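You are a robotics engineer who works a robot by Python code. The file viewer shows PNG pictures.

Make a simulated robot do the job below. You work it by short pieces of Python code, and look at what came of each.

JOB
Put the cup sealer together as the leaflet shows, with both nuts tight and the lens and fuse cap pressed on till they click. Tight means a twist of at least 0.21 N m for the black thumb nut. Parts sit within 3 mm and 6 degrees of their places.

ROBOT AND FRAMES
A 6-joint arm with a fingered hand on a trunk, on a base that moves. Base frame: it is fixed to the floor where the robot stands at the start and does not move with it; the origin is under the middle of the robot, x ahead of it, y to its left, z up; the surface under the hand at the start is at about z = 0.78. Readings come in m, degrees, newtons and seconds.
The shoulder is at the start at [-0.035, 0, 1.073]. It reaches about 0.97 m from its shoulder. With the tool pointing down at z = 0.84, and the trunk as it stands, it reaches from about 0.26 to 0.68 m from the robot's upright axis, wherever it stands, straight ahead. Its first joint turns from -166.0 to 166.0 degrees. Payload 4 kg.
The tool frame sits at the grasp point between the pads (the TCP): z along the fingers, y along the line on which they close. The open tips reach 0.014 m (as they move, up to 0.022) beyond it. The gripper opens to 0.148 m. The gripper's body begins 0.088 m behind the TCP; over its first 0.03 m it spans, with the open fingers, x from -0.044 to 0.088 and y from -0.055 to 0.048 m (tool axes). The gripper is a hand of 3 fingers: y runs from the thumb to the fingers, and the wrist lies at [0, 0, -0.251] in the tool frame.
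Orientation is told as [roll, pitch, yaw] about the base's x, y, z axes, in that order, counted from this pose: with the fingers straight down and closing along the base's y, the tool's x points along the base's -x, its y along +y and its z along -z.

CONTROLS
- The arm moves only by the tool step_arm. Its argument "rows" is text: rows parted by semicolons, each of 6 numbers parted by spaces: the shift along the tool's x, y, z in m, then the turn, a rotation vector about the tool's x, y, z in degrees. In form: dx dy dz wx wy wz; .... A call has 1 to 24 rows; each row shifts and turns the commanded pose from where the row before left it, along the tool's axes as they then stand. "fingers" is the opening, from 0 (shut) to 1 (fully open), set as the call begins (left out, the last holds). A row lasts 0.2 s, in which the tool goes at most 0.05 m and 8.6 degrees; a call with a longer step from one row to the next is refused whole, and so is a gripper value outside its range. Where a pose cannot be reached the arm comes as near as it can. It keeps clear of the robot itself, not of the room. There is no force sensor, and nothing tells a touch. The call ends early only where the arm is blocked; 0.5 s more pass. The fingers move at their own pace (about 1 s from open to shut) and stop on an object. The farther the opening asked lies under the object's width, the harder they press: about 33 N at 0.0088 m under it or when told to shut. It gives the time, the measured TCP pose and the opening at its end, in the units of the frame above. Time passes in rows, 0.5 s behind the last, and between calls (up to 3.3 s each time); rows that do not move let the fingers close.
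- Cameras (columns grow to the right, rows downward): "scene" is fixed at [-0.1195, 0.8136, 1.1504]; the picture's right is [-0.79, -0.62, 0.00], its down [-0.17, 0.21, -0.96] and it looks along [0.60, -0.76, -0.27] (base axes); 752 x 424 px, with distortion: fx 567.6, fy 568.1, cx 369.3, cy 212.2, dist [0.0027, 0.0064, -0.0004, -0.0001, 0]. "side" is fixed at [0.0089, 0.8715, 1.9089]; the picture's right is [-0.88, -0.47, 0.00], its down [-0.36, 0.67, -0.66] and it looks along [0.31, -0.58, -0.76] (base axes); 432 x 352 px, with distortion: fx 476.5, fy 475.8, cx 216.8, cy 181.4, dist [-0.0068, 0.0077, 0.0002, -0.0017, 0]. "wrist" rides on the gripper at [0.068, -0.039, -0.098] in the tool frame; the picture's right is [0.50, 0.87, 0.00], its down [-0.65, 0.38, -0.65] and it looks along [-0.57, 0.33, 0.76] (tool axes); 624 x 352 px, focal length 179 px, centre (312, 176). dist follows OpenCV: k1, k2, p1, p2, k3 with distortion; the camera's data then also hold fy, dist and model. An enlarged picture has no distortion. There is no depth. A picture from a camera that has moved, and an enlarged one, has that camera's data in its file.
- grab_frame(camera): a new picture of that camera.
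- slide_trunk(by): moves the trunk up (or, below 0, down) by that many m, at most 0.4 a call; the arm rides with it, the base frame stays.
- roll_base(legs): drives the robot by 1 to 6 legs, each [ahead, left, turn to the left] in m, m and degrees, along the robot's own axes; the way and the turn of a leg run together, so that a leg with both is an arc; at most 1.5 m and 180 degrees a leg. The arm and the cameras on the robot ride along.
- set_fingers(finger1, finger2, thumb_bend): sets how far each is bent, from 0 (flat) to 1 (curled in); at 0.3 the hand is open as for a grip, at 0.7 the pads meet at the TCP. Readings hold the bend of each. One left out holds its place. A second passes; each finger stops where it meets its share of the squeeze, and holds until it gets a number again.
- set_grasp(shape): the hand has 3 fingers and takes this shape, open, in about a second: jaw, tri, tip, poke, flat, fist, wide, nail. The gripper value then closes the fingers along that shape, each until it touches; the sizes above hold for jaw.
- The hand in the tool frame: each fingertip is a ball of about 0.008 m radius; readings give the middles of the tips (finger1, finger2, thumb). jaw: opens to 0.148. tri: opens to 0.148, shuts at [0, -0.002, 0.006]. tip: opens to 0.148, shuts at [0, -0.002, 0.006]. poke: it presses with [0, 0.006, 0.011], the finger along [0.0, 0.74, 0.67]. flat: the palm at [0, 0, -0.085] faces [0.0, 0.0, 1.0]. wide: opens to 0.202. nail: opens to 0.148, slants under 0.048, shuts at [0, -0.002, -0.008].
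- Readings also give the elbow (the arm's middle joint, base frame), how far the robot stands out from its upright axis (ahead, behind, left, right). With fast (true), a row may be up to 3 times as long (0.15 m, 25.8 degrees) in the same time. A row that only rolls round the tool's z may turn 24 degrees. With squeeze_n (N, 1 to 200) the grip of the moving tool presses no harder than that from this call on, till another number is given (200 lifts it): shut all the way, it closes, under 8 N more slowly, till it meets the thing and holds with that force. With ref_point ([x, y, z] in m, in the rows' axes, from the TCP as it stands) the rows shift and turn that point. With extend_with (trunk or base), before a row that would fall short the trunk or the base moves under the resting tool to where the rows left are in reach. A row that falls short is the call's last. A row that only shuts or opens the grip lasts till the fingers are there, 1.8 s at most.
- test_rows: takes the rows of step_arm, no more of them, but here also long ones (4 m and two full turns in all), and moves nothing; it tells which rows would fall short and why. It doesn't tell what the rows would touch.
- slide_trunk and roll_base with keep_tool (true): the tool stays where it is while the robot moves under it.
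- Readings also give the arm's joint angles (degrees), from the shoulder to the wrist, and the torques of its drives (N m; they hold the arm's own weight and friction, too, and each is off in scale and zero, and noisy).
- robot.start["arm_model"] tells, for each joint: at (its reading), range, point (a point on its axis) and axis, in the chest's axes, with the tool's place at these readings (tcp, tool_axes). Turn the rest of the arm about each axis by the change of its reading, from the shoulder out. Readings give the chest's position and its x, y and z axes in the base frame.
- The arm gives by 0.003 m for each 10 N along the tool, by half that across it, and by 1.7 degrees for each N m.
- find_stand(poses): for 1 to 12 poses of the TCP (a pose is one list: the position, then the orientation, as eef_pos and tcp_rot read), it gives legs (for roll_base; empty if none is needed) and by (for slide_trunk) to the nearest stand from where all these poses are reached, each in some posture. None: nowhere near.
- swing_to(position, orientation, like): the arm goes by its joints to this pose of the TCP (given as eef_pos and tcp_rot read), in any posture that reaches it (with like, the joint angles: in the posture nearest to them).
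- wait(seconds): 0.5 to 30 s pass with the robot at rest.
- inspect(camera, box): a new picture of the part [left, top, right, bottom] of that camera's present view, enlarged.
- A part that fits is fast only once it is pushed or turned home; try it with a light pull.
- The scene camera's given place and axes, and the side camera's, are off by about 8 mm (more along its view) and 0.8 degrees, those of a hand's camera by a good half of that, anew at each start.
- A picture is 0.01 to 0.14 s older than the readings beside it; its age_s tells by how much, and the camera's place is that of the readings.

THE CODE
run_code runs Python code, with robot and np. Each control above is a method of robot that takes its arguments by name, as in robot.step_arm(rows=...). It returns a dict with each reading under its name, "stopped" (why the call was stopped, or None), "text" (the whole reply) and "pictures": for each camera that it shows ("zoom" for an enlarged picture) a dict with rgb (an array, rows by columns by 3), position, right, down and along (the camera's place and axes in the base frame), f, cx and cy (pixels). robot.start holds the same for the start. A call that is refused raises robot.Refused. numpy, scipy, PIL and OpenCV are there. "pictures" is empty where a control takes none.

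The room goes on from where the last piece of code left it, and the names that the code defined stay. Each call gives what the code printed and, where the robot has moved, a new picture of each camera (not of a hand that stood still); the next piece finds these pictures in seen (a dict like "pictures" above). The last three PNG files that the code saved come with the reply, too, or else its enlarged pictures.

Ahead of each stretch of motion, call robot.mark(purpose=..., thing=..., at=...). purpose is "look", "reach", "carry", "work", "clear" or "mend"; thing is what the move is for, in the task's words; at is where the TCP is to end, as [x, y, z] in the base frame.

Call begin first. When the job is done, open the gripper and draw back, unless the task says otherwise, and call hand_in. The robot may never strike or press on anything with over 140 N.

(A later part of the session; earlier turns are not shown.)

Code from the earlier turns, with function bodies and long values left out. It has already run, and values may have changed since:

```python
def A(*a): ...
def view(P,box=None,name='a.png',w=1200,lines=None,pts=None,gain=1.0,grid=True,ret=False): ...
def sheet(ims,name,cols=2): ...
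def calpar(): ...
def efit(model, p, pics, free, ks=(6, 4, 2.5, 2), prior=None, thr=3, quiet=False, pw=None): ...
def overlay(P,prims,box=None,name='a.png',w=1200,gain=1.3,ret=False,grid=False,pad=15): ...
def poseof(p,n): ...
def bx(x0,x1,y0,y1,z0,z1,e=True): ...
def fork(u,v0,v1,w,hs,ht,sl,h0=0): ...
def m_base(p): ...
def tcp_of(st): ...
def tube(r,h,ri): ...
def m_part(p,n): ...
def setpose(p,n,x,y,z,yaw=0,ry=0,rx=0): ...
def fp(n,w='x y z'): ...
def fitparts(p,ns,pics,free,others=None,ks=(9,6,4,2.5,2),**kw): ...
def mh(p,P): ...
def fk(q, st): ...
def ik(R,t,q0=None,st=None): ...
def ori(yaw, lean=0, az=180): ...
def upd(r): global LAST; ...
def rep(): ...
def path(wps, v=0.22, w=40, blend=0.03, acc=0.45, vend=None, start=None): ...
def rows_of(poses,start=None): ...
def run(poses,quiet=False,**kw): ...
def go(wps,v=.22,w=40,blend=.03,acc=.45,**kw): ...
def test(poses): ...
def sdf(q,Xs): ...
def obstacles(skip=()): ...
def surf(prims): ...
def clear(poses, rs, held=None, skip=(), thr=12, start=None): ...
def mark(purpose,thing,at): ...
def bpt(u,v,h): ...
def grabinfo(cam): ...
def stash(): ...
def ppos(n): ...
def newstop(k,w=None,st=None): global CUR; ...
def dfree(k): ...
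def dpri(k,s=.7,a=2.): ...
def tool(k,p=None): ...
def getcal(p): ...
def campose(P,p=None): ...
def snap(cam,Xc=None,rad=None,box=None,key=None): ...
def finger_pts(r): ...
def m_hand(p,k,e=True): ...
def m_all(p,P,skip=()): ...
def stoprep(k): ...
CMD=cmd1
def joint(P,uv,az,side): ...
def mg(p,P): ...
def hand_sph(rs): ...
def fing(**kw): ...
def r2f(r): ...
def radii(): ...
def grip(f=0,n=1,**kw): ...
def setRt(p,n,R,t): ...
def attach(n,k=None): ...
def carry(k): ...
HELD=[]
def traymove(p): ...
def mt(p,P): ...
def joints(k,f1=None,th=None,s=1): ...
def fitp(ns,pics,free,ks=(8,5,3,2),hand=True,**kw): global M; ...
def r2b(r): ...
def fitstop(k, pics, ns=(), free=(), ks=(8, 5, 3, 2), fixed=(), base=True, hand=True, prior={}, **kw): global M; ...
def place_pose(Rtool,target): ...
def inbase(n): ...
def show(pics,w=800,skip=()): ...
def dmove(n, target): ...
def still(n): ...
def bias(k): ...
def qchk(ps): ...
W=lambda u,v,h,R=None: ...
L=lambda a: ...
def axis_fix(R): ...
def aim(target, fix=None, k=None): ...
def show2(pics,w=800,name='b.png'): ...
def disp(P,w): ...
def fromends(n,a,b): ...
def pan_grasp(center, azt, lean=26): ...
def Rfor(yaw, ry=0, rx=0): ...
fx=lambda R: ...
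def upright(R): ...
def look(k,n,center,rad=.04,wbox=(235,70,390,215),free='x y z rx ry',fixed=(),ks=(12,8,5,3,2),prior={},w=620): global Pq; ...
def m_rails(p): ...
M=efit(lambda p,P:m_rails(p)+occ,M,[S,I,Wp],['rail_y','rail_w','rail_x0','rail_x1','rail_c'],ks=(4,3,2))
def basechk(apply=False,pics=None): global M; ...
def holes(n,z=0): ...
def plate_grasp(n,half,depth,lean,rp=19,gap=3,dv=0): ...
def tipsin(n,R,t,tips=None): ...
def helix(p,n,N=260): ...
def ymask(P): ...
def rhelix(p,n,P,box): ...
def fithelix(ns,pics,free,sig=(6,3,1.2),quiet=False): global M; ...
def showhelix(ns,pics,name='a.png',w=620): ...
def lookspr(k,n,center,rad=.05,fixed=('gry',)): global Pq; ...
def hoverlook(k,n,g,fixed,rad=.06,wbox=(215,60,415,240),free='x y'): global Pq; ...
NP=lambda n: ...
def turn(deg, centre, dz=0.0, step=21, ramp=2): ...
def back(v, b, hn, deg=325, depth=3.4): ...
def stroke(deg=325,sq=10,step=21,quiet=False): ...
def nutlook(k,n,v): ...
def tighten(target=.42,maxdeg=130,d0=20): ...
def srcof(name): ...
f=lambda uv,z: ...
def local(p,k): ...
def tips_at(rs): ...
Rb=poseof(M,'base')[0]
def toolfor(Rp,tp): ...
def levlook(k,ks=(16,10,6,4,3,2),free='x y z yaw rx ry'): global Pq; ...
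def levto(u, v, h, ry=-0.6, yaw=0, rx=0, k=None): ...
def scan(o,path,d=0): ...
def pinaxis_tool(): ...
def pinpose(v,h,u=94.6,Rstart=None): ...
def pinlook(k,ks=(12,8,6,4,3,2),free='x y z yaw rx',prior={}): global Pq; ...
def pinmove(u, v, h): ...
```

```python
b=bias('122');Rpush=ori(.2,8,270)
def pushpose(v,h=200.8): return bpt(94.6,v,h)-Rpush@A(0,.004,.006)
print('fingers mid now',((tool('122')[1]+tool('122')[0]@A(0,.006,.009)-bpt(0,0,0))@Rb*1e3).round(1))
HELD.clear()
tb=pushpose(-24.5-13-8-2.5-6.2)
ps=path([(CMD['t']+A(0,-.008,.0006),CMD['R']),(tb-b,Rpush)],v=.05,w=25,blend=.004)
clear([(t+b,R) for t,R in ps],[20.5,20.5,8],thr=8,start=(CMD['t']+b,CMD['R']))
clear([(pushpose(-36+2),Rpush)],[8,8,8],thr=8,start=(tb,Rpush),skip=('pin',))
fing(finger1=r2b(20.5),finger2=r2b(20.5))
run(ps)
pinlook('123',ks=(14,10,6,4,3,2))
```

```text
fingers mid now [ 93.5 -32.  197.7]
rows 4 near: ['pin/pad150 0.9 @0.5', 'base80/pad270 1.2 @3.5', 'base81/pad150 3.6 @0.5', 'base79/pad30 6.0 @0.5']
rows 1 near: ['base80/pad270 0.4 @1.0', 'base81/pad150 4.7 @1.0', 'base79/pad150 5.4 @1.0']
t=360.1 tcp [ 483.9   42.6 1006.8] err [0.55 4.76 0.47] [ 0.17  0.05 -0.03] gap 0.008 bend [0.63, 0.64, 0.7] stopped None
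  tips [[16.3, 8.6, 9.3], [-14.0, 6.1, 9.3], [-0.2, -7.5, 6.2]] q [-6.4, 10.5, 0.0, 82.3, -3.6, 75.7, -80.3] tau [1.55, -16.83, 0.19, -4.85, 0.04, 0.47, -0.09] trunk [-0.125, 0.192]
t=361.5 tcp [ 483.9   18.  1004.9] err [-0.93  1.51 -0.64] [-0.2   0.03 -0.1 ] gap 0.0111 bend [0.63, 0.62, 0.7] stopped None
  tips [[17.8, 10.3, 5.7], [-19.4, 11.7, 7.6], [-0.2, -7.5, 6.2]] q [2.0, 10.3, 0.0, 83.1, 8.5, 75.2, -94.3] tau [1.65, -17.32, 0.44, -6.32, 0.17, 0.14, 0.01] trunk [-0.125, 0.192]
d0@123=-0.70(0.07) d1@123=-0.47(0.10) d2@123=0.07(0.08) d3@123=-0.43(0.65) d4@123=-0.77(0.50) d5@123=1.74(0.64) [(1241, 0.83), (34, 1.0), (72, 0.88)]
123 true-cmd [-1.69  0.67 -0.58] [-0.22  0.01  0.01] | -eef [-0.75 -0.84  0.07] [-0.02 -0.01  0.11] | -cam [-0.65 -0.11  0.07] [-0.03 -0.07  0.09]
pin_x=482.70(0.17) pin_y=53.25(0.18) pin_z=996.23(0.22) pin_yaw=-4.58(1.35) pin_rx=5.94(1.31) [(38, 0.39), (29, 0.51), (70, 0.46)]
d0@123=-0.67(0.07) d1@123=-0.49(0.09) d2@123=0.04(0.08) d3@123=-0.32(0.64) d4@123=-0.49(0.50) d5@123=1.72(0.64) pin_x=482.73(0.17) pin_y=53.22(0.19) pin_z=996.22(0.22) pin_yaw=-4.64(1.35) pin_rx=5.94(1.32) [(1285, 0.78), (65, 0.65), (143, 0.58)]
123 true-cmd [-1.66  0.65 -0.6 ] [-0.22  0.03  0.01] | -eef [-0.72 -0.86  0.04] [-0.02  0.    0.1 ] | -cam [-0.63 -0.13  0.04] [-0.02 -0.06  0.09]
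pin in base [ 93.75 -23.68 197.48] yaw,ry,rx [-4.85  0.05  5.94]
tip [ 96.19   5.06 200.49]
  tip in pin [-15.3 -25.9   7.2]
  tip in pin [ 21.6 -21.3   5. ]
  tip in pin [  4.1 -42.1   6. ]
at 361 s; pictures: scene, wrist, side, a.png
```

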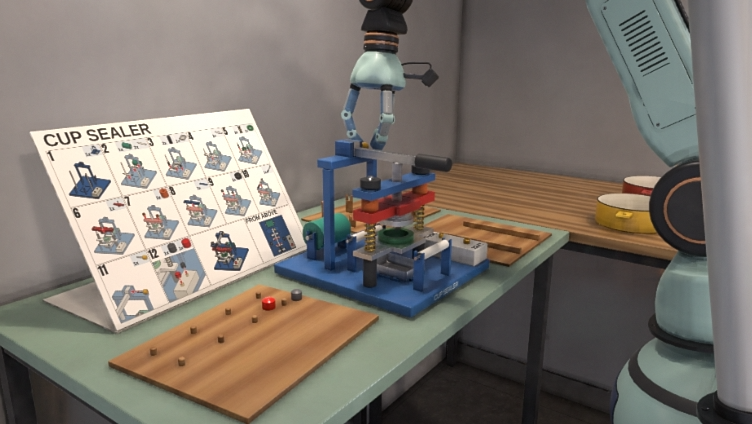

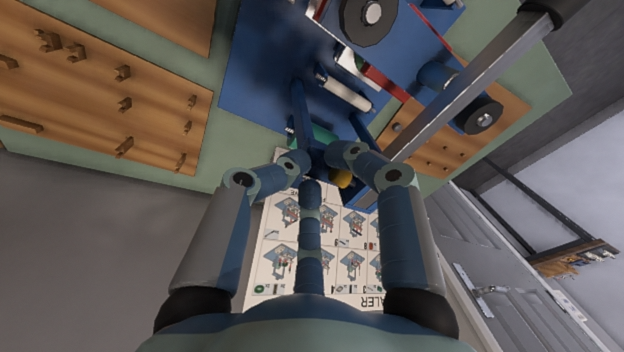

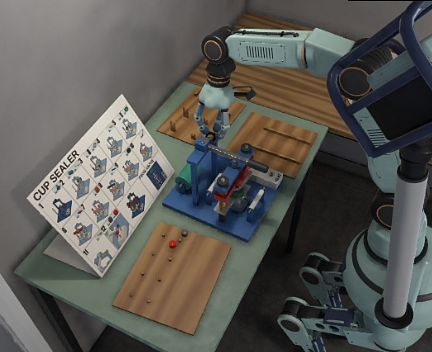

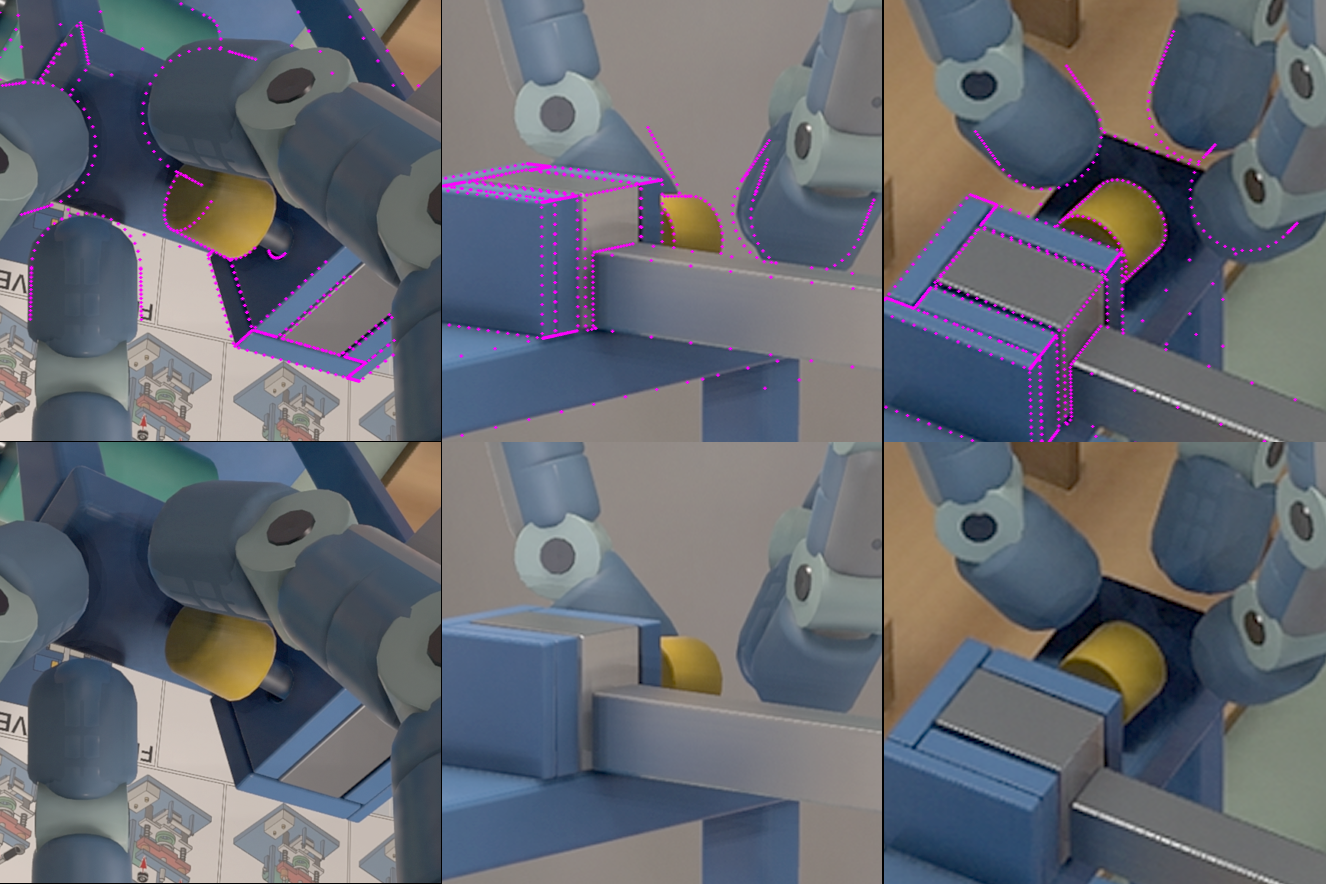

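```python
b=bias('123');mark('work','pin',pushpose(-33,200.3))
ps=path([(pushpose(-46,200.3)-b,Rpush),(pushpose(-33,200.3)-b,Rpush)],v=.018,blend=.001)
run([(CMD['t'].copy(),CMD['R'].copy())]+ps,fingers=0,squeeze_n=10)
setRt(M,'pin',Rb,bpt(94.6,-15.5,198.8))
pinlook('124',ks=(20,14,10,6,4,3,2))
```

```text
t=363.8 tcp [ 486.    38.5 1006.2] err [0.72 0.04 1.17] [-0.3   0.03 -0.1 ] gap 0.0 bend [0.7, 0.7, 0.7] stopped None
  tips [[7.5, 3.5, 6.0], [-5.4, 2.9, 5.3], [0.3, -5.3, 5.4]] q [-0.7, 10.5, 0.0, 82.8, 7.7, 74.9, -91.4] tau [-1.18, -17.08, 0.42, -5.86, 1.5, 0.19, -0.06] trunk [-0.125, 0.192]
d0@124=-0.77(0.08) d1@124=-0.81(0.09) d2@124=-0.83(0.08) d3@124=-1.23(0.65) d4@124=0.13(0.56) d5@124=0.85(0.68) [(1061, 0.94), (26, 0.56), (32, 0.88)]
124 true-cmd [-0.68 -1.39 -0.42] [-0.42  0.08 -0.04] | -eef [-1.4  -1.44 -1.59] [-0.12  0.05  0.06] | -cam [-0.15 -0.19 -0.06] [-0.02 -0.04  0.03]
pin_x=484.79(3.16) pin_y=60.73(5.00) pin_z=995.55(3.90) pin_yaw=0.84(4.56) pin_rx=1.63(4.72) [(6, 0.09), (0, 0), (0, 0)]
d0@124=-0.76(0.07) d1@124=-0.80(0.09) d2@124=-0.84(0.08) d3@124=-1.21(0.65) d4@124=0.12(0.55) d5@124=0.92(0.66) pin_x=484.79(2.55) pin_y=60.72(3.14) pin_z=995.56(3.19) pin_yaw=0.73(4.57) pin_rx=1.72(4.72) [(1085, 0.96), (29, 0.47), (33, 0.79)]
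124 true-cmd [-0.67 -1.38 -0.43] [-0.42  0.08 -0.03] | -eef [-1.39 -1.42 -1.6 ] [-0.12  0.05  0.07] | -cam [-0.14 -0.18 -0.08] [-0.02 -0.04  0.04]
pin in base [ 95.84 -16.19 196.83] yaw,ry,rx [ 0.52 -0.    1.72]
tip [ 95.58  12.79 197.69]
  tip in pin [ -7.9 -19.2   4.1]
  tip in pin [  4.9 -20.    4.8]
  tip in pin [ -0.8 -28.1   3.8]
at 364 s; pictures: scene, wrist, side, a.png
```

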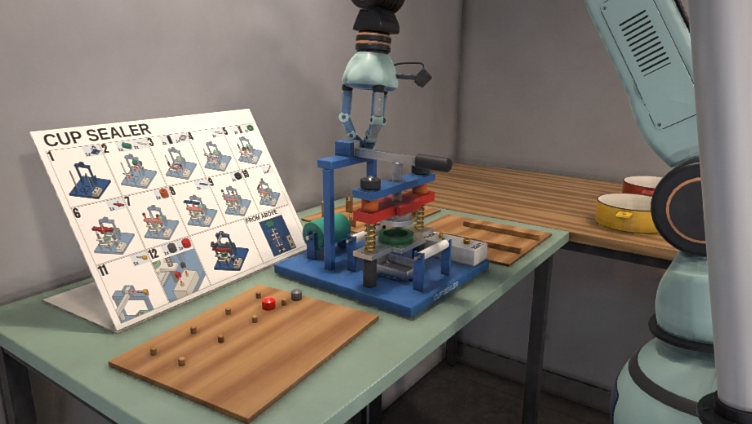

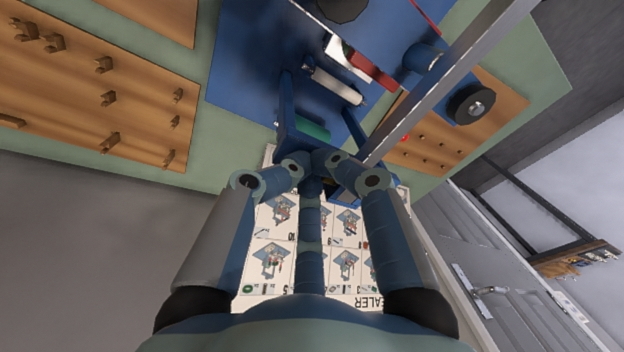

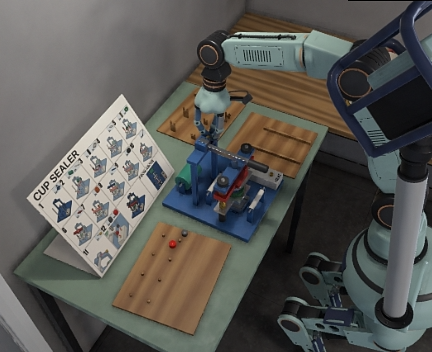

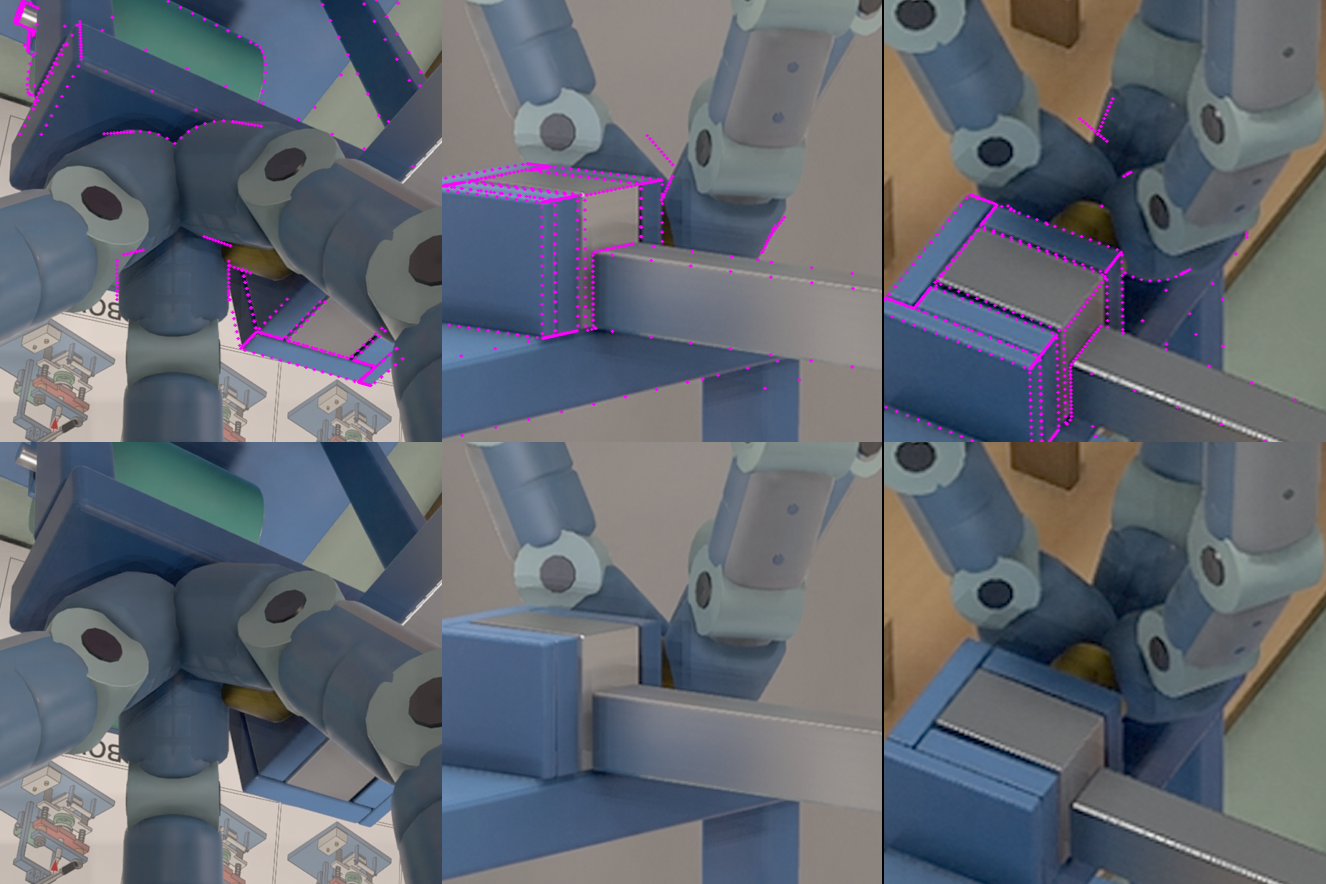

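```python
Pw=snap('wrist',box=[305,165,365,215],key='z1');Psi=snap('side',bpt(94.6,-20,202),.02,key='z2')
ims=[]
for P in(Pw,Psi):
    H_,W_=P['rgb'].shape[:2];ims.append(view(P,[0,0,W_,H_],w=520,ret=True,gain=3,grid=False))
    for v in(-15.,-17.):
        p=dict(M);setRt(p,'pin',Rb,bpt(94.6,v,198.8))
        ims.append(overlay(P,m_part(p,'pin')+m_base(M),[0,0,W_,H_],w=520,ret=True,gain=3))
sheet(ims,'a.png',3)
```

```text
at 364 s; pictures: a.png
```

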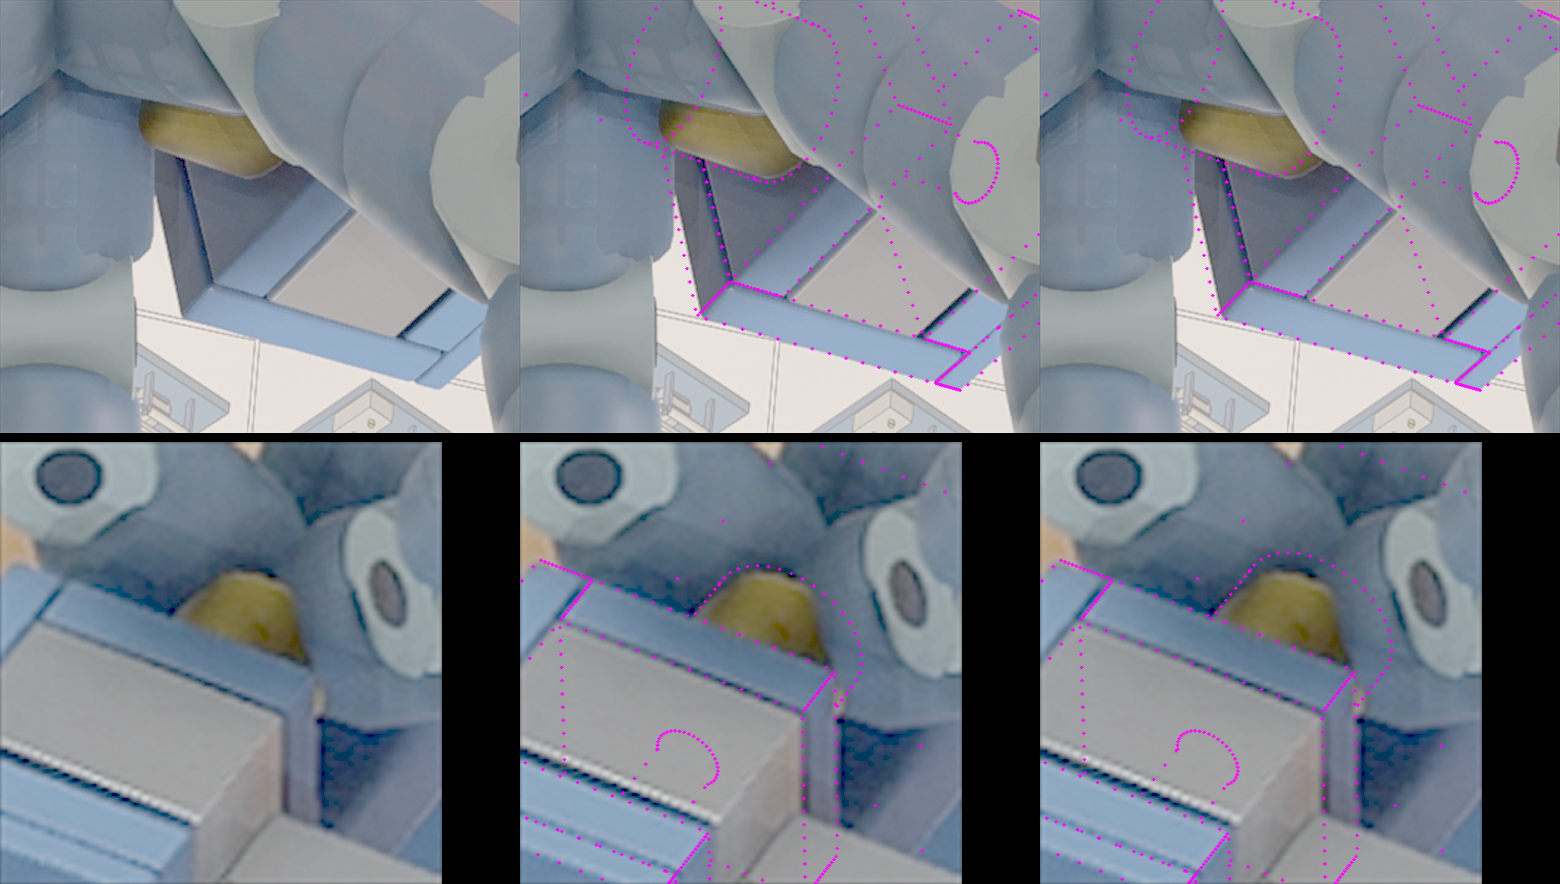

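```python
run([(CMD['t']+Rb@A(0,.001,0),CMD['R'].copy()),(CMD['t']+Rb@A(0,.002,0),CMD['R'].copy())])
newstop('125')
Pw=snap('wrist',box=[305,165,365,215],key='z1');Psi=snap('side',bpt(94.6,-20,202),.02,key='z2')
Pq=[snap('wrist',box=[215,20,470,260])];fitstop('125',Pq,fixed=['blu','red','nutA','nutB','lev'],ks=(8,5,3,2))
ims=[]
setRt(M,'pin',Rb,bpt(94.6,-15,198.8))
for P in(Pw,Psi):
    H_,W_=P['rgb'].shape[:2];ims.append(view(P,[0,0,W_,H_],w=520,ret=True,gain=3,grid=False))
    ims.append(overlay(P,m_part(M,'pin')+m_base(M),[0,0,W_,H_],w=520,ret=True,gain=3))
sheet(ims,'a.png',2);basechk()
Pz=[snap('scene',(ppos('lens')+ppos('cap'))/2,.05,key='z3'),snap('side',(ppos('lens')+ppos('cap'))/2,.05,key='z4'),snap('scene',bpt(-38,-127,40),.05,key='z5'),snap('side',bpt(-38,-127,40),.06,key='z6')]
show2(Pz,700)
```

```text
t=364.5 tcp [ 484.4   38.5 1005.5] err [-0.87 -1.96  0.47] [-0.3   0.03 -0.1 ] gap 0.0 bend [0.7, 0.7, 0.7] stopped None
  tips [[7.2, 2.6, 5.0], [-5.4, 2.9, 5.3], [-0.7, -6.3, 5.9]] q [-0.9, 10.5, 0.0, 82.8, 7.6, 74.9, -91.2] tau [-2.79, -18.14, 0.14, -5.67, 2.21, 0.11, 0.01] trunk [-0.125, 0.192]
d0@125=0.19(0.09) d1@125=-0.58(0.11) d2@125=0.29(0.09) d3@125=-0.90(0.72) d4@125=-0.29(0.62) d5@125=-0.97(0.80) [(1063, 0.93)]
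125 true-cmd [-0.99 -2.75 -0.07] [-0.42  0.02 -0.12] | -eef [-0.11 -0.79 -0.54] [-0.12 -0.01 -0.02] | -cam [ 0.48 -0.37  1.13] [ 0.01 -0.03 -0.09]
base_x=388.83(0.07) base_y=76.65(0.09) base_z=798.83(0.05) base_yaw=0.21(0.03) [(1285, 0.46), (1371, 0.44)]
shift [np.float64(-0.06), np.float64(0.08), np.float64(0.09), np.float64(0.01)]
at 364 s; pictures: scene, wrist, side, a.png, b.png
```

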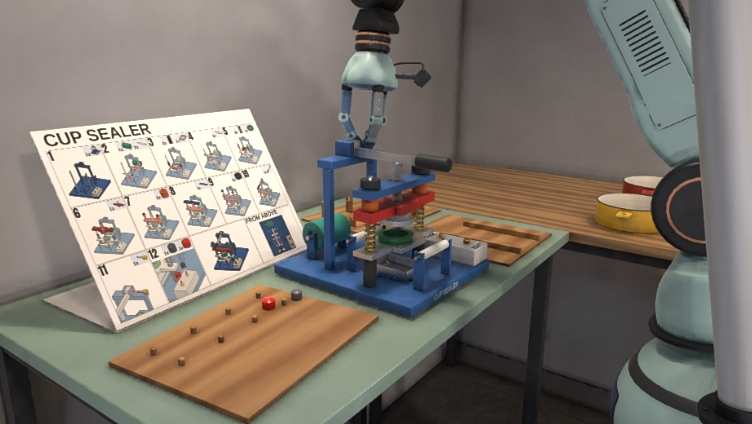

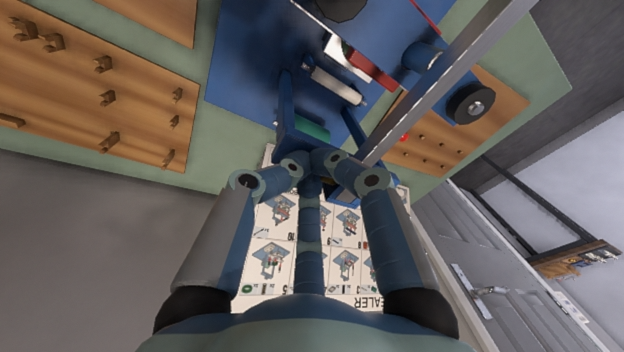

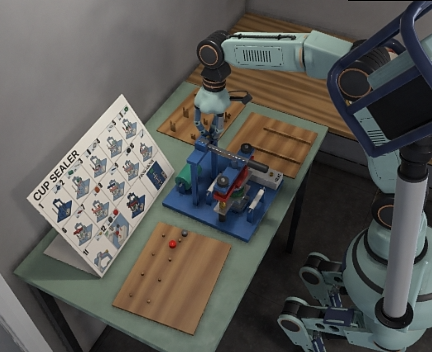

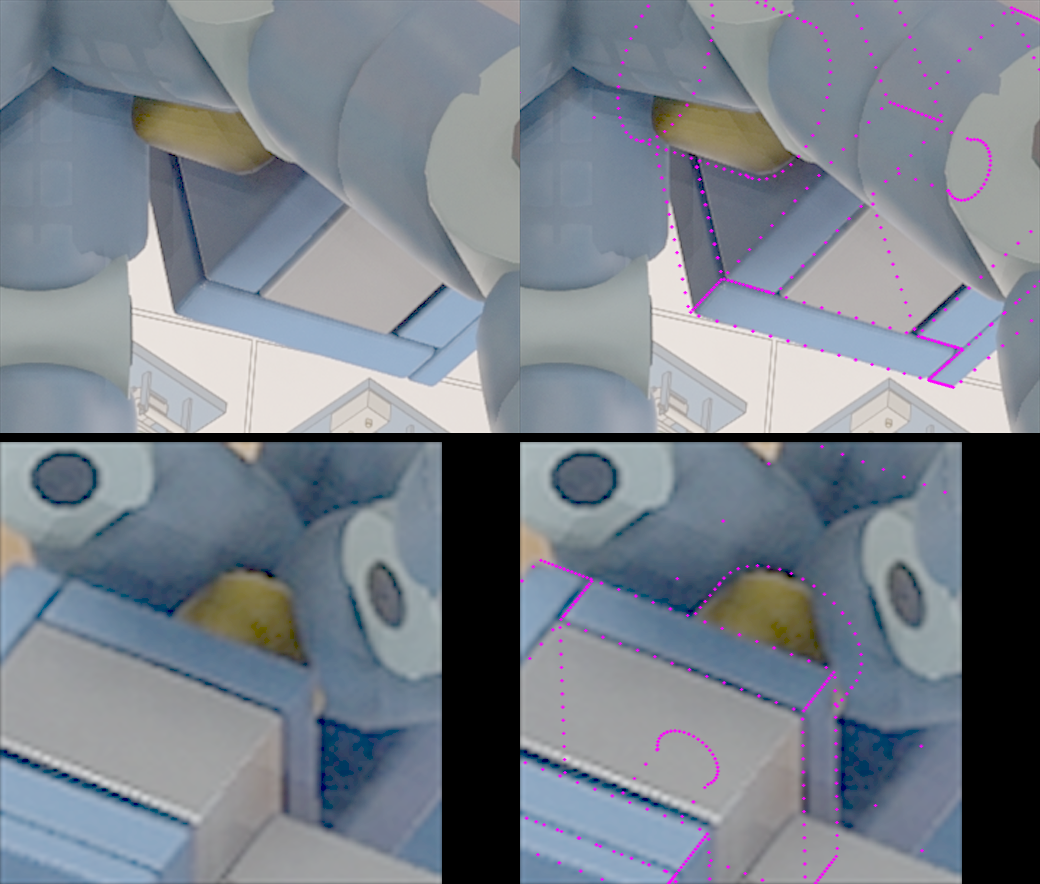

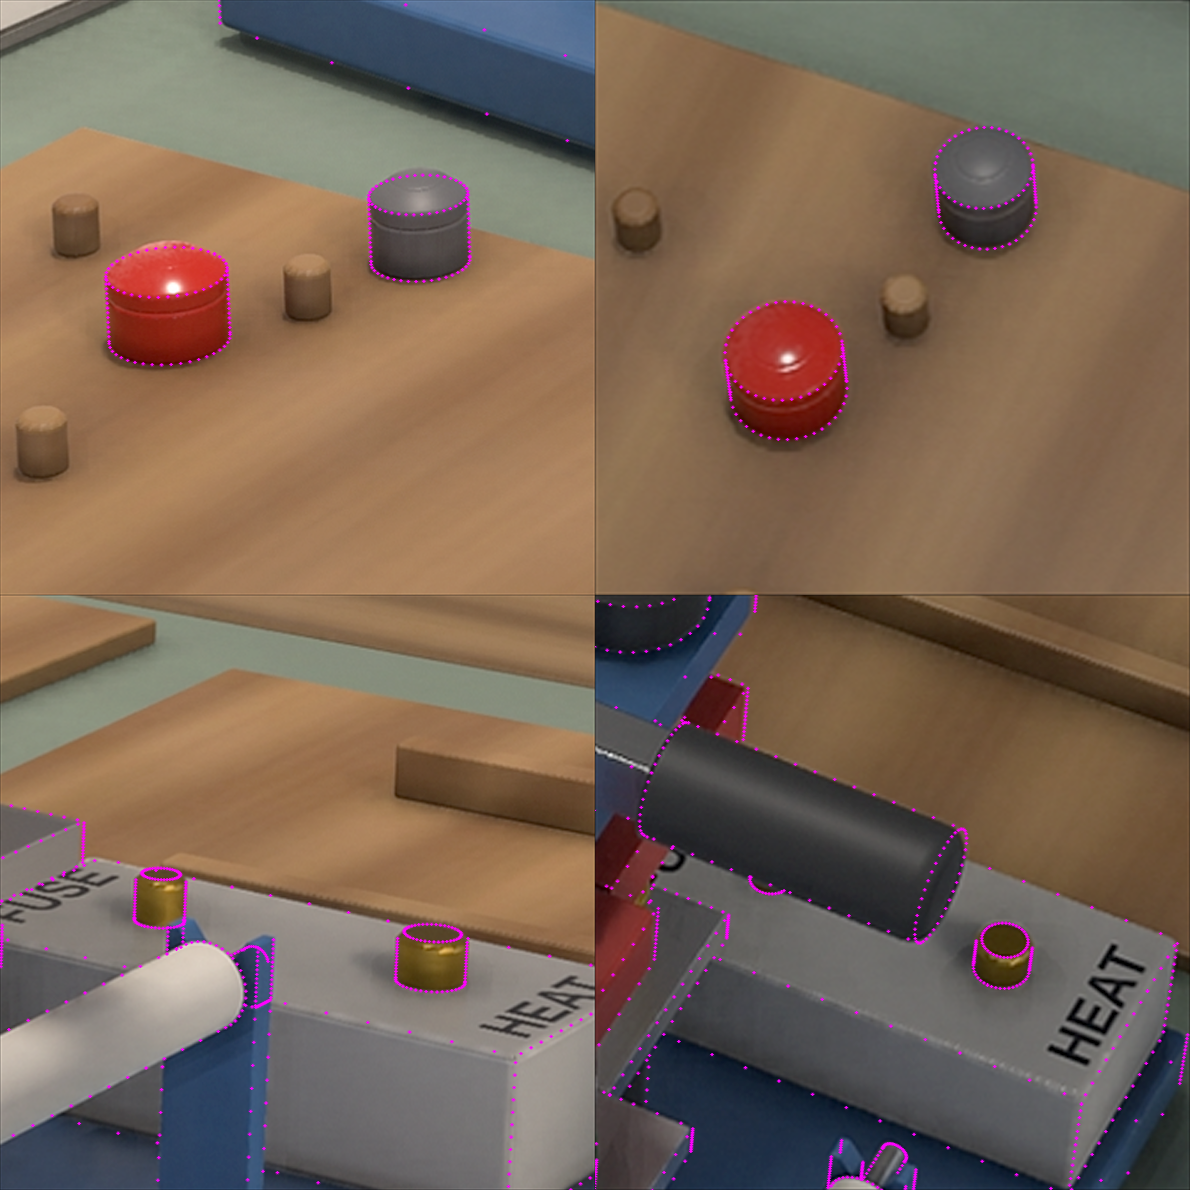

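```python
fitp(['lens','cap'],Pz[:2],fp('lens','x y')+fp('cap','x y')+['cap_r','cap_h','lens_r','lens_h'],ks=(5,3,2))
print({k:round(float(M[k]),2) for k in['cap_z','lens_z','wh','sh','sv','heu','fuu','her','fur','Bv1','blu_l','red_l','gry_l','blu_w','red_w','gry_w']})
LAM=8.;OFF=.0025
Rc_pick=ori(-30,LAM,240);Rc_put=ori(.2,LAM,270.2)
def cap_tool(R,bottom,hc=.0106,off=OFF): return bottom+A(0,0,hc)-R@A(0,off,.006)
gc=cap_tool(Rc_pick,ppos('cap'));pc=cap_tool(Rc_put,bpt(M['fuu'],M['sv'],M['wh']))
for rs in([20]*3,[15.1,15.1,10.9]): print(((gc+tips_at(rs)@Rc_pick.T-ppos('cap'))*1e3).round(1).tolist())
clear([(gc,Rc_pick)],20,thr=15,start=(gc+A(0,0,.03),Rc_pick))
clear([(pc+A(0,0,.012),Rc_put),(pc,Rc_put)],20,thr=15,start=(pc+A(0,-.02,.03),Rc_put))
print(ik(Rc_pick,gc,q0=[-27,30,0,80,0,60,-30]),ik(Rc_put,pc,q0=[8,20,0,100,0,60,-100]))
t0=CMD['t'].copy()
p1=path([(t0+A(0,-.014,.001),CMD['R'],.05),(t0+A(0,-.02,.035),CMD['R'])],v=.1,blend=.006)
clear(p1,8,thr=10)
p2=path([(A(.468,.06,1.065),ori(-5,6,255)),(A(.455,.225,1.05),Rc_pick),(gc+A(0,0,.032),Rc_pick)],v=.24,blend=[.03,.06],acc=.5,start=p1[-1])
clear(p2,20,thr=22,start=p1[-1]);qchk(p1+p2)
```

```text
lens_x=471.44(0.19) lens_y=285.11(0.18) cap_x=461.18(0.19) cap_y=237.16(0.20) cap_r=8.37(0.08) cap_h=12.19(0.22) lens_r=9.83(0.08) lens_h=11.97(0.22) [(171, 0.25), (179, 0.17)]
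{'cap_z': 786.34, 'lens_z': 786.46, 'wh': 29.59, 'sh': 37.96, 'sv': -127.14, 'heu': -63.83, 'fuu': -11.91, 'her': 5.7, 'fur': 4.26, 'Bv1': 99.52, 'blu_l': 89.88, 'red_l': 90.02, 'gry_l': 89.89, 'blu_w': 17.88, 'red_w': 17.82, 'gry_w': 17.94}
[[-11.3, 15.1, 11.6], [18.7, -2.2, 11.6], [-11.1, -19.3, 7.5]]
[[-8.8, 10.9, 11.3], [13.8, -2.2, 11.3], [-6.6, -11.5, 8.7]]
rows 1 near: ['table/pad270 -3.9 @1.0', 'peg1/pad30 1.4 @1.0', 'cap/pad30 2.2 @1.0']
rows 2 near: ['base87/pad270 -4.3 @2.0', 'base89/pad150 6.6 @2.0', 'blu/palm-95 6.6 @1.5', 'nutB/palm-95 11.2 @1.0', 'red/knuckle150 13.4 @1.0', 'slB/palm-95 14.2 @2.0']
(array([-24.4436,  23.7686,   0.    ,  99.0588,  -0.3012,  39.9025, -36.0831]), np.float64(1.2623602761736881e-05)) (array([  12.9198,    7.2719,    0.    ,  117.6372,   14.4609,   46.234 , -113.1787]), np.float64(1.635220148713681e-05))
rows 4 near: ['pin/pad30 -3.5 @0.5', 'base80/pad270 0.8 @0.5', 'base81/pad150 6.6 @0.5', 'base79/pad30 7.0 @0.5']
rows 12 near: ['blu/knuckle270 14.5 @9.0', 'red/knuckle270 16.2 @10.0', 'gry/knuckle270 19.7 @12.0', 'cap/pad270 19.9 @12.0']
q min [-26.   6.  -0.  78.  -1.  44. -93.   0.] max [  2.  21.   0.  98.   8.  81. -35.   0.] max step [ 6.  3.  0.  5.  2.  6. 12.  0.]
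at 364 s; pictures: none, as the robot has not moved
```

```python
LAM=7.;Rc_pick=ori(-30,LAM,240);Rc_put=ori(.2,LAM,270.2);gc=cap_tool(Rc_pick,ppos('cap'),.011)
p2=path([(A(.468,.06,1.065),ori(-5,6,255)),(A(.458,.23,1.05),Rc_pick),(gc+A(0,0,.032),Rc_pick)],v=.24,blend=[.03,.06],acc=.5,start=p1[-1])
mark('clear','pin',p1[-1][0]);run(p1,quiet=True)
newstop('126');Pq=[snap('wrist',box=[260,80,420,220]),snap('side',bpt(94.6,-20,202),.035)]
fitstop('126',[snap('wrist',box=[215,20,470,260],key='z1')],fixed=['blu','red','nutA','nutB','lev'],ks=(8,5,3,2))
fitp(['pin'],Pq,fp('pin','x y z'),ks=(6,4,3,2));inbase('pin');show2(Pq,700)
mark('reach','fuse cap',gc);run(p2,fingers=r2f(19.5))
hoverlook('127','cap',gc,['lens'])
```

```text
d0@126=0.45(0.09) d1@126=-0.94(0.13) d2@126=-0.28(0.13) d3@126=-0.71(0.71) d4@126=0.31(0.49) d5@126=1.06(0.66) [(1342, 0.8)]
126 true-cmd [-0.83 -0.38 -0.78] [-0.25 -0.   -0.04] | -eef [ 0.45 -1.43 -1.26] [-0.05  0.07  0.06] | -cam [ 0.45 -0.45  0.7 ] [-0.03 -0.03  0.06]
pin_x=483.61(0.22) pin_y=61.78(0.25) pin_z=996.44(0.35) [(32, 0.66), (31, 0.28)]
pin in base [ 94.67 -15.13 197.7 ] yaw,ry,rx [0. 0. 0.]
t=368.4 tcp [460.3 235.6 834.7] err [ 0.72  1.22 -0.29] [-0.04  0.14 -0.1 ] gap 0.0236 bend [0.64, 0.64, 0.63] stopped None
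  tips [[17.7, 10.7, 6.3], [-17.2, 10.0, 5.2], [0.1, -19.6, 5.8]] q [-25.0, 21.5, 0.0, 96.6, -1.2, 45.5, -34.8] tau [-0.09, -19.41, 0.47, -5.1, 0.13, -0.15, 0.01] trunk [-0.125, 0.192]
d0@127=-0.56(0.16) d1@127=-0.30(0.13) d2@127=0.13(0.20) d3@127=-0.41(1.80) d4@127=0.40(1.85) d5@127=0.53(1.44) cap_x=461.27(0.14) cap_y=237.20(0.13) [(242, 0.81), (167, 0.79), (81, 0.7)]
127 true-cmd [ 0.31  0.47 -0.6 ] [-0.02  0.14 -0.08] | -eef [-0.42 -0.75 -0.31] [ 0.02 -0.    0.02] | -cam [-0.7   0.14  0.57] [-0.07  0.05  0.04]
moved [0.08 0.03 0.  ] tcp-part [-1.39 -2.34 48.05] [20.7, 19.9, 19.6]
at 368 s; pictures: scene, wrist, side, b.png, a.png
```

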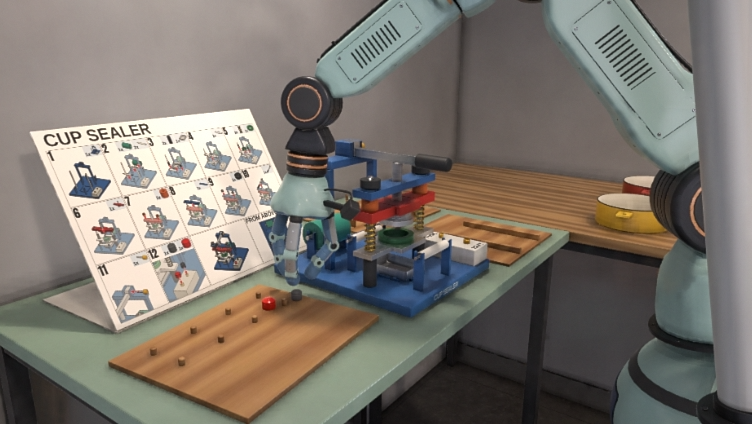

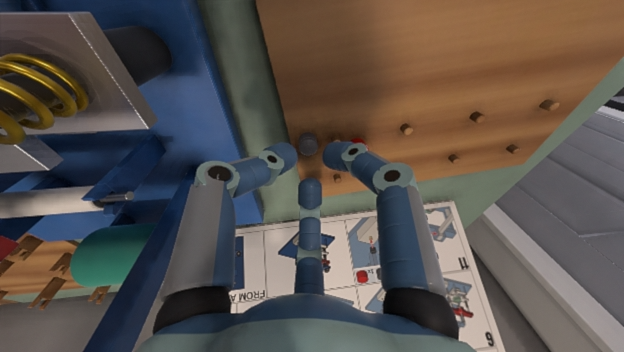

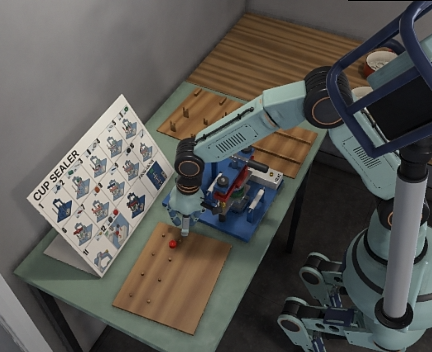

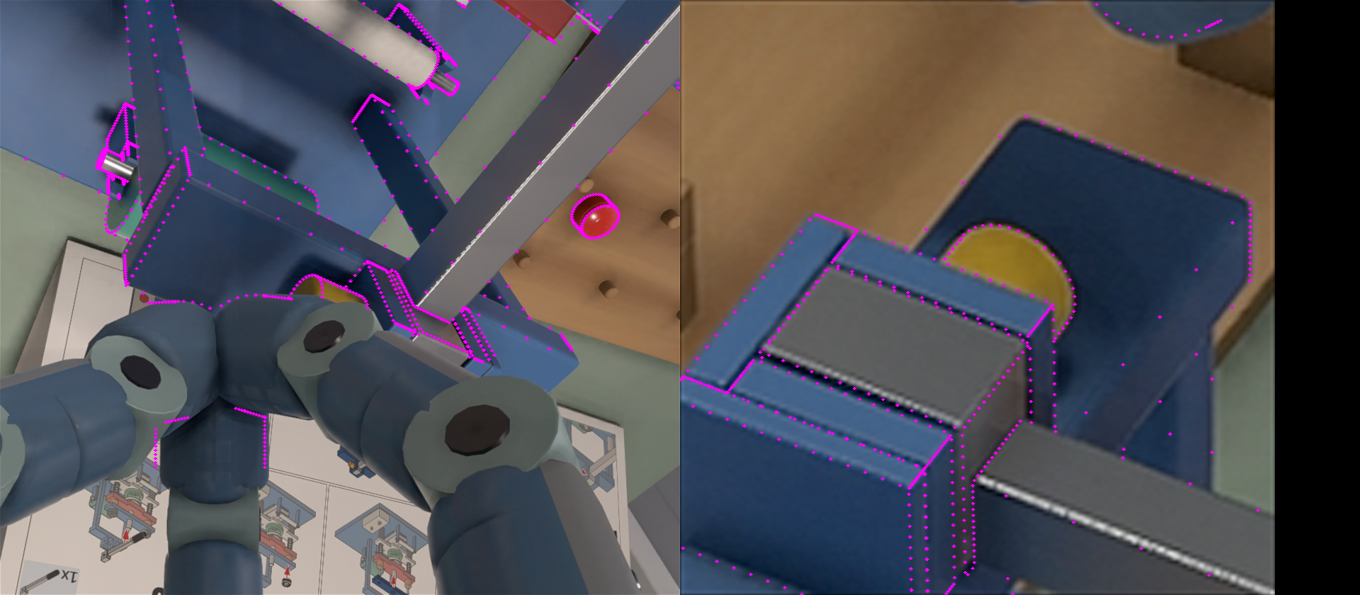

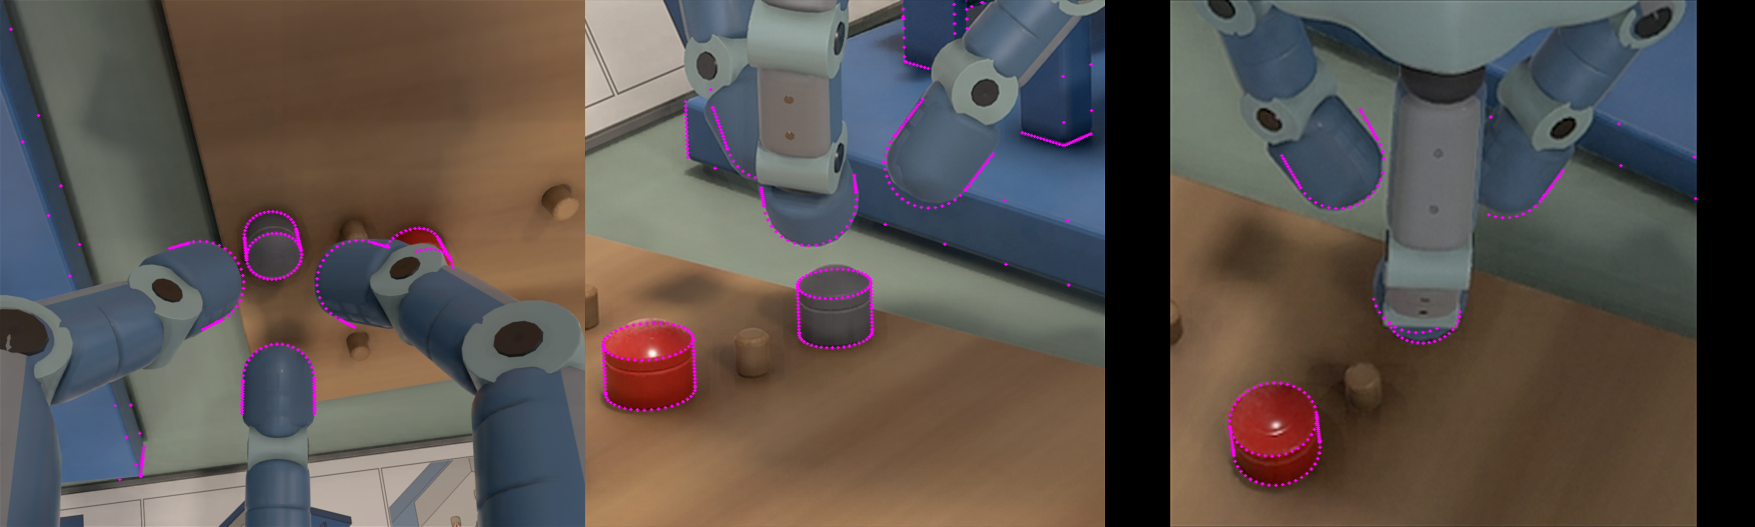

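```python
b=bias('127');gc=cap_tool(Rc_pick,ppos('cap'),.0108)
go([(gc-b,Rc_pick)],v=.06)
def caplook(k,n,free='x y z rx ry',ks=(10,6,4,3,2),fixed=(),prior={},rad=.045):
    global Pq
    newstop(k)
    if HELD: carry(k)
    c=ppos(n)+A(0,0,.012)
    Pq=[snap('wrist',box=[255,115,375,225]),snap('scene',c,rad),snap('side',c,rad)]
    if len(fixed):
        fitstop(k,[snap('wrist',box=[150,20,480,240],key='zw')]+Pq[1:],fixed=list(fixed),ks=(8,5,3,2))
        if HELD: carry(k)
        fitp([n],Pq,fp(n,free),ks=ks)
    else:
        fitstop(k,Pq,[n],fp(n,free),ks=ks,prior=prior)
    if HELD: attach(n,k);print('in hand',(HELD[2]*1e3).round(2))
    tipsin(n,*tool(k))
    sheet([overlay(P,m_all(M,P),[0,0,P['rgb'].shape[1],P['rgb'].shape[0]],w=560,ret=True,gain=1.6) for P in Pq],'a.png',3)
caplook('128','cap','x y')
```

```text
t=369.3 tcp [460.1 235.4 805. ] err [0.74 1.46 1.61] [-0.09  0.05 -0.1 ] gap 0.0237 bend [0.64, 0.64, 0.63] stopped None
  tips [[17.7, 10.7, 6.3], [-17.2, 10.0, 5.2], [-0.7, -19.0, 5.0]] q [-24.7, 24.0, 0.0, 98.1, -1.2, 41.5, -35.0] tau [-0.06, -17.59, 0.16, -4.23, 0.15, -0.4, 0.01] trunk [-0.125, 0.192]
d0@128=-0.58(0.30) d1@128=0.01(0.26) d2@128=-0.48(0.25) d3@128=0.15(1.97) d4@128=-0.09(1.98) d5@128=0.08(1.94) cap_x=460.57(0.25) cap_y=238.00(0.27) [(151, 0.68), (89, 1.13), (85, 0.97)]
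128 true-cmd [-0.09  1.28  0.24] [-0.09  0.06 -0.04] | -eef [-0.84 -0.17 -1.38] [-0.    0.01  0.06] | -cam [-0.32  0.2   0.41] [ 0.02 -0.02 -0.05]
  tip in cap [-10.9  15.9  12.3]
  tip in cap [18.9 -2.2 13.3]
  tip in cap [ -9.8 -18.9  10. ]
at 369 s; pictures: scene, wrist, side, a.png
```

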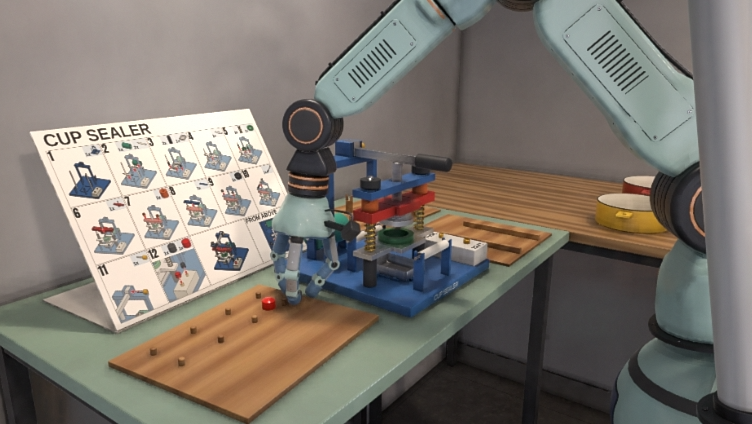

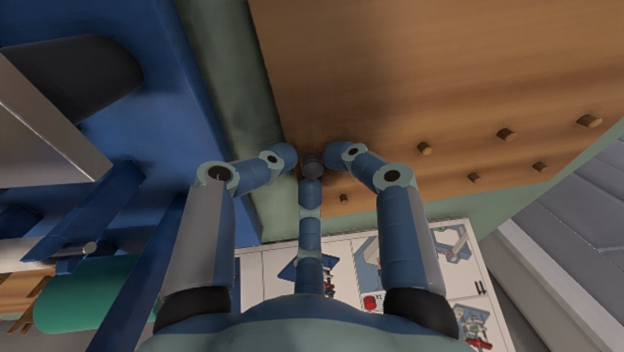

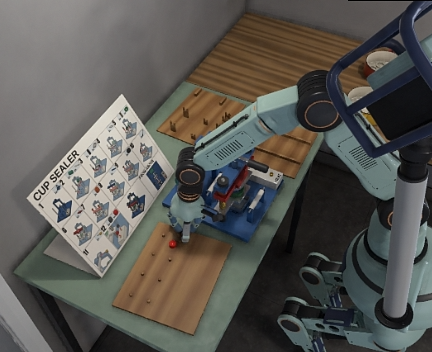

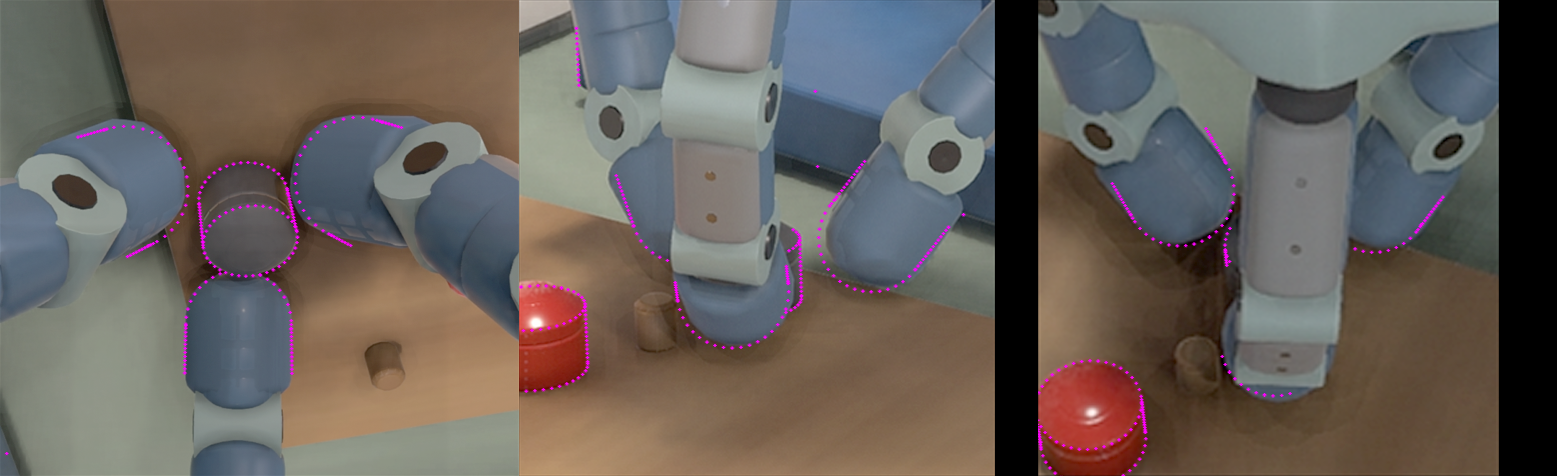

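```python
setpose(M,'cap',461.25,237.2,786.34)
run([(CMD['t']+A(0,-.0006,.0007),CMD['R'].copy())],quiet=True)
fing(finger1=.70,finger2=.70,thumb_bend=.712)
caplook('129','cap','x y z rx ry',fixed=())
print(ppos('cap'),[M['cap_'+k] for k in('rx','ry')])
```

```text
t=371.2 tcp [459.5 234.3 807.1] err [0.14 0.96 3.01] [-0.09  0.05 -0.1 ] gap 0.0108 bend [0.65, 0.65, 0.68] stopped None
  tips [[13.2, 7.8, 8.1], [-12.8, 7.8, 8.0], [0.2, -14.1, 7.3]] q [-24.7, 23.8, 0.0, 98.2, -1.2, 41.5, -35.1] tau [0.16, -18.91, 0.28, -3.72, 0.23, -0.18, -0.07] trunk [-0.125, 0.192]
d0@129=0.31(0.32) d1@129=0.44(0.32) d2@129=-0.55(0.29) d3@129=0.00(1.99) d4@129=0.08(1.99) d5@129=0.32(1.94) cap_x=461.15(0.54) cap_y=237.76(0.53) cap_z=786.69(0.59) cap_rx=2.63(2.43) cap_ry=-0.21(1.76) [(119, 0.94), (91, 0.86), (51, 0.52)]
129 true-cmd [-0.03  1.68  1.84] [-0.05  0.06 -0.11] | -eef [-0.17  0.72 -1.18] [ 0.04  0.01 -0.01] | -cam [0.8  0.16 0.08] [-0.04 -0.    0.04]
  tip in cap [-8.8 12.  11.6]
  tip in cap [13.7 -1.1 12.2]
  tip in cap [ -8.5 -13.5  10.9]
[0.4611 0.2378 0.7867] [np.float64(2.629546335285511), np.float64(-0.20875128942354115)]
at 371 s; pictures: scene, wrist, side, a.png
```

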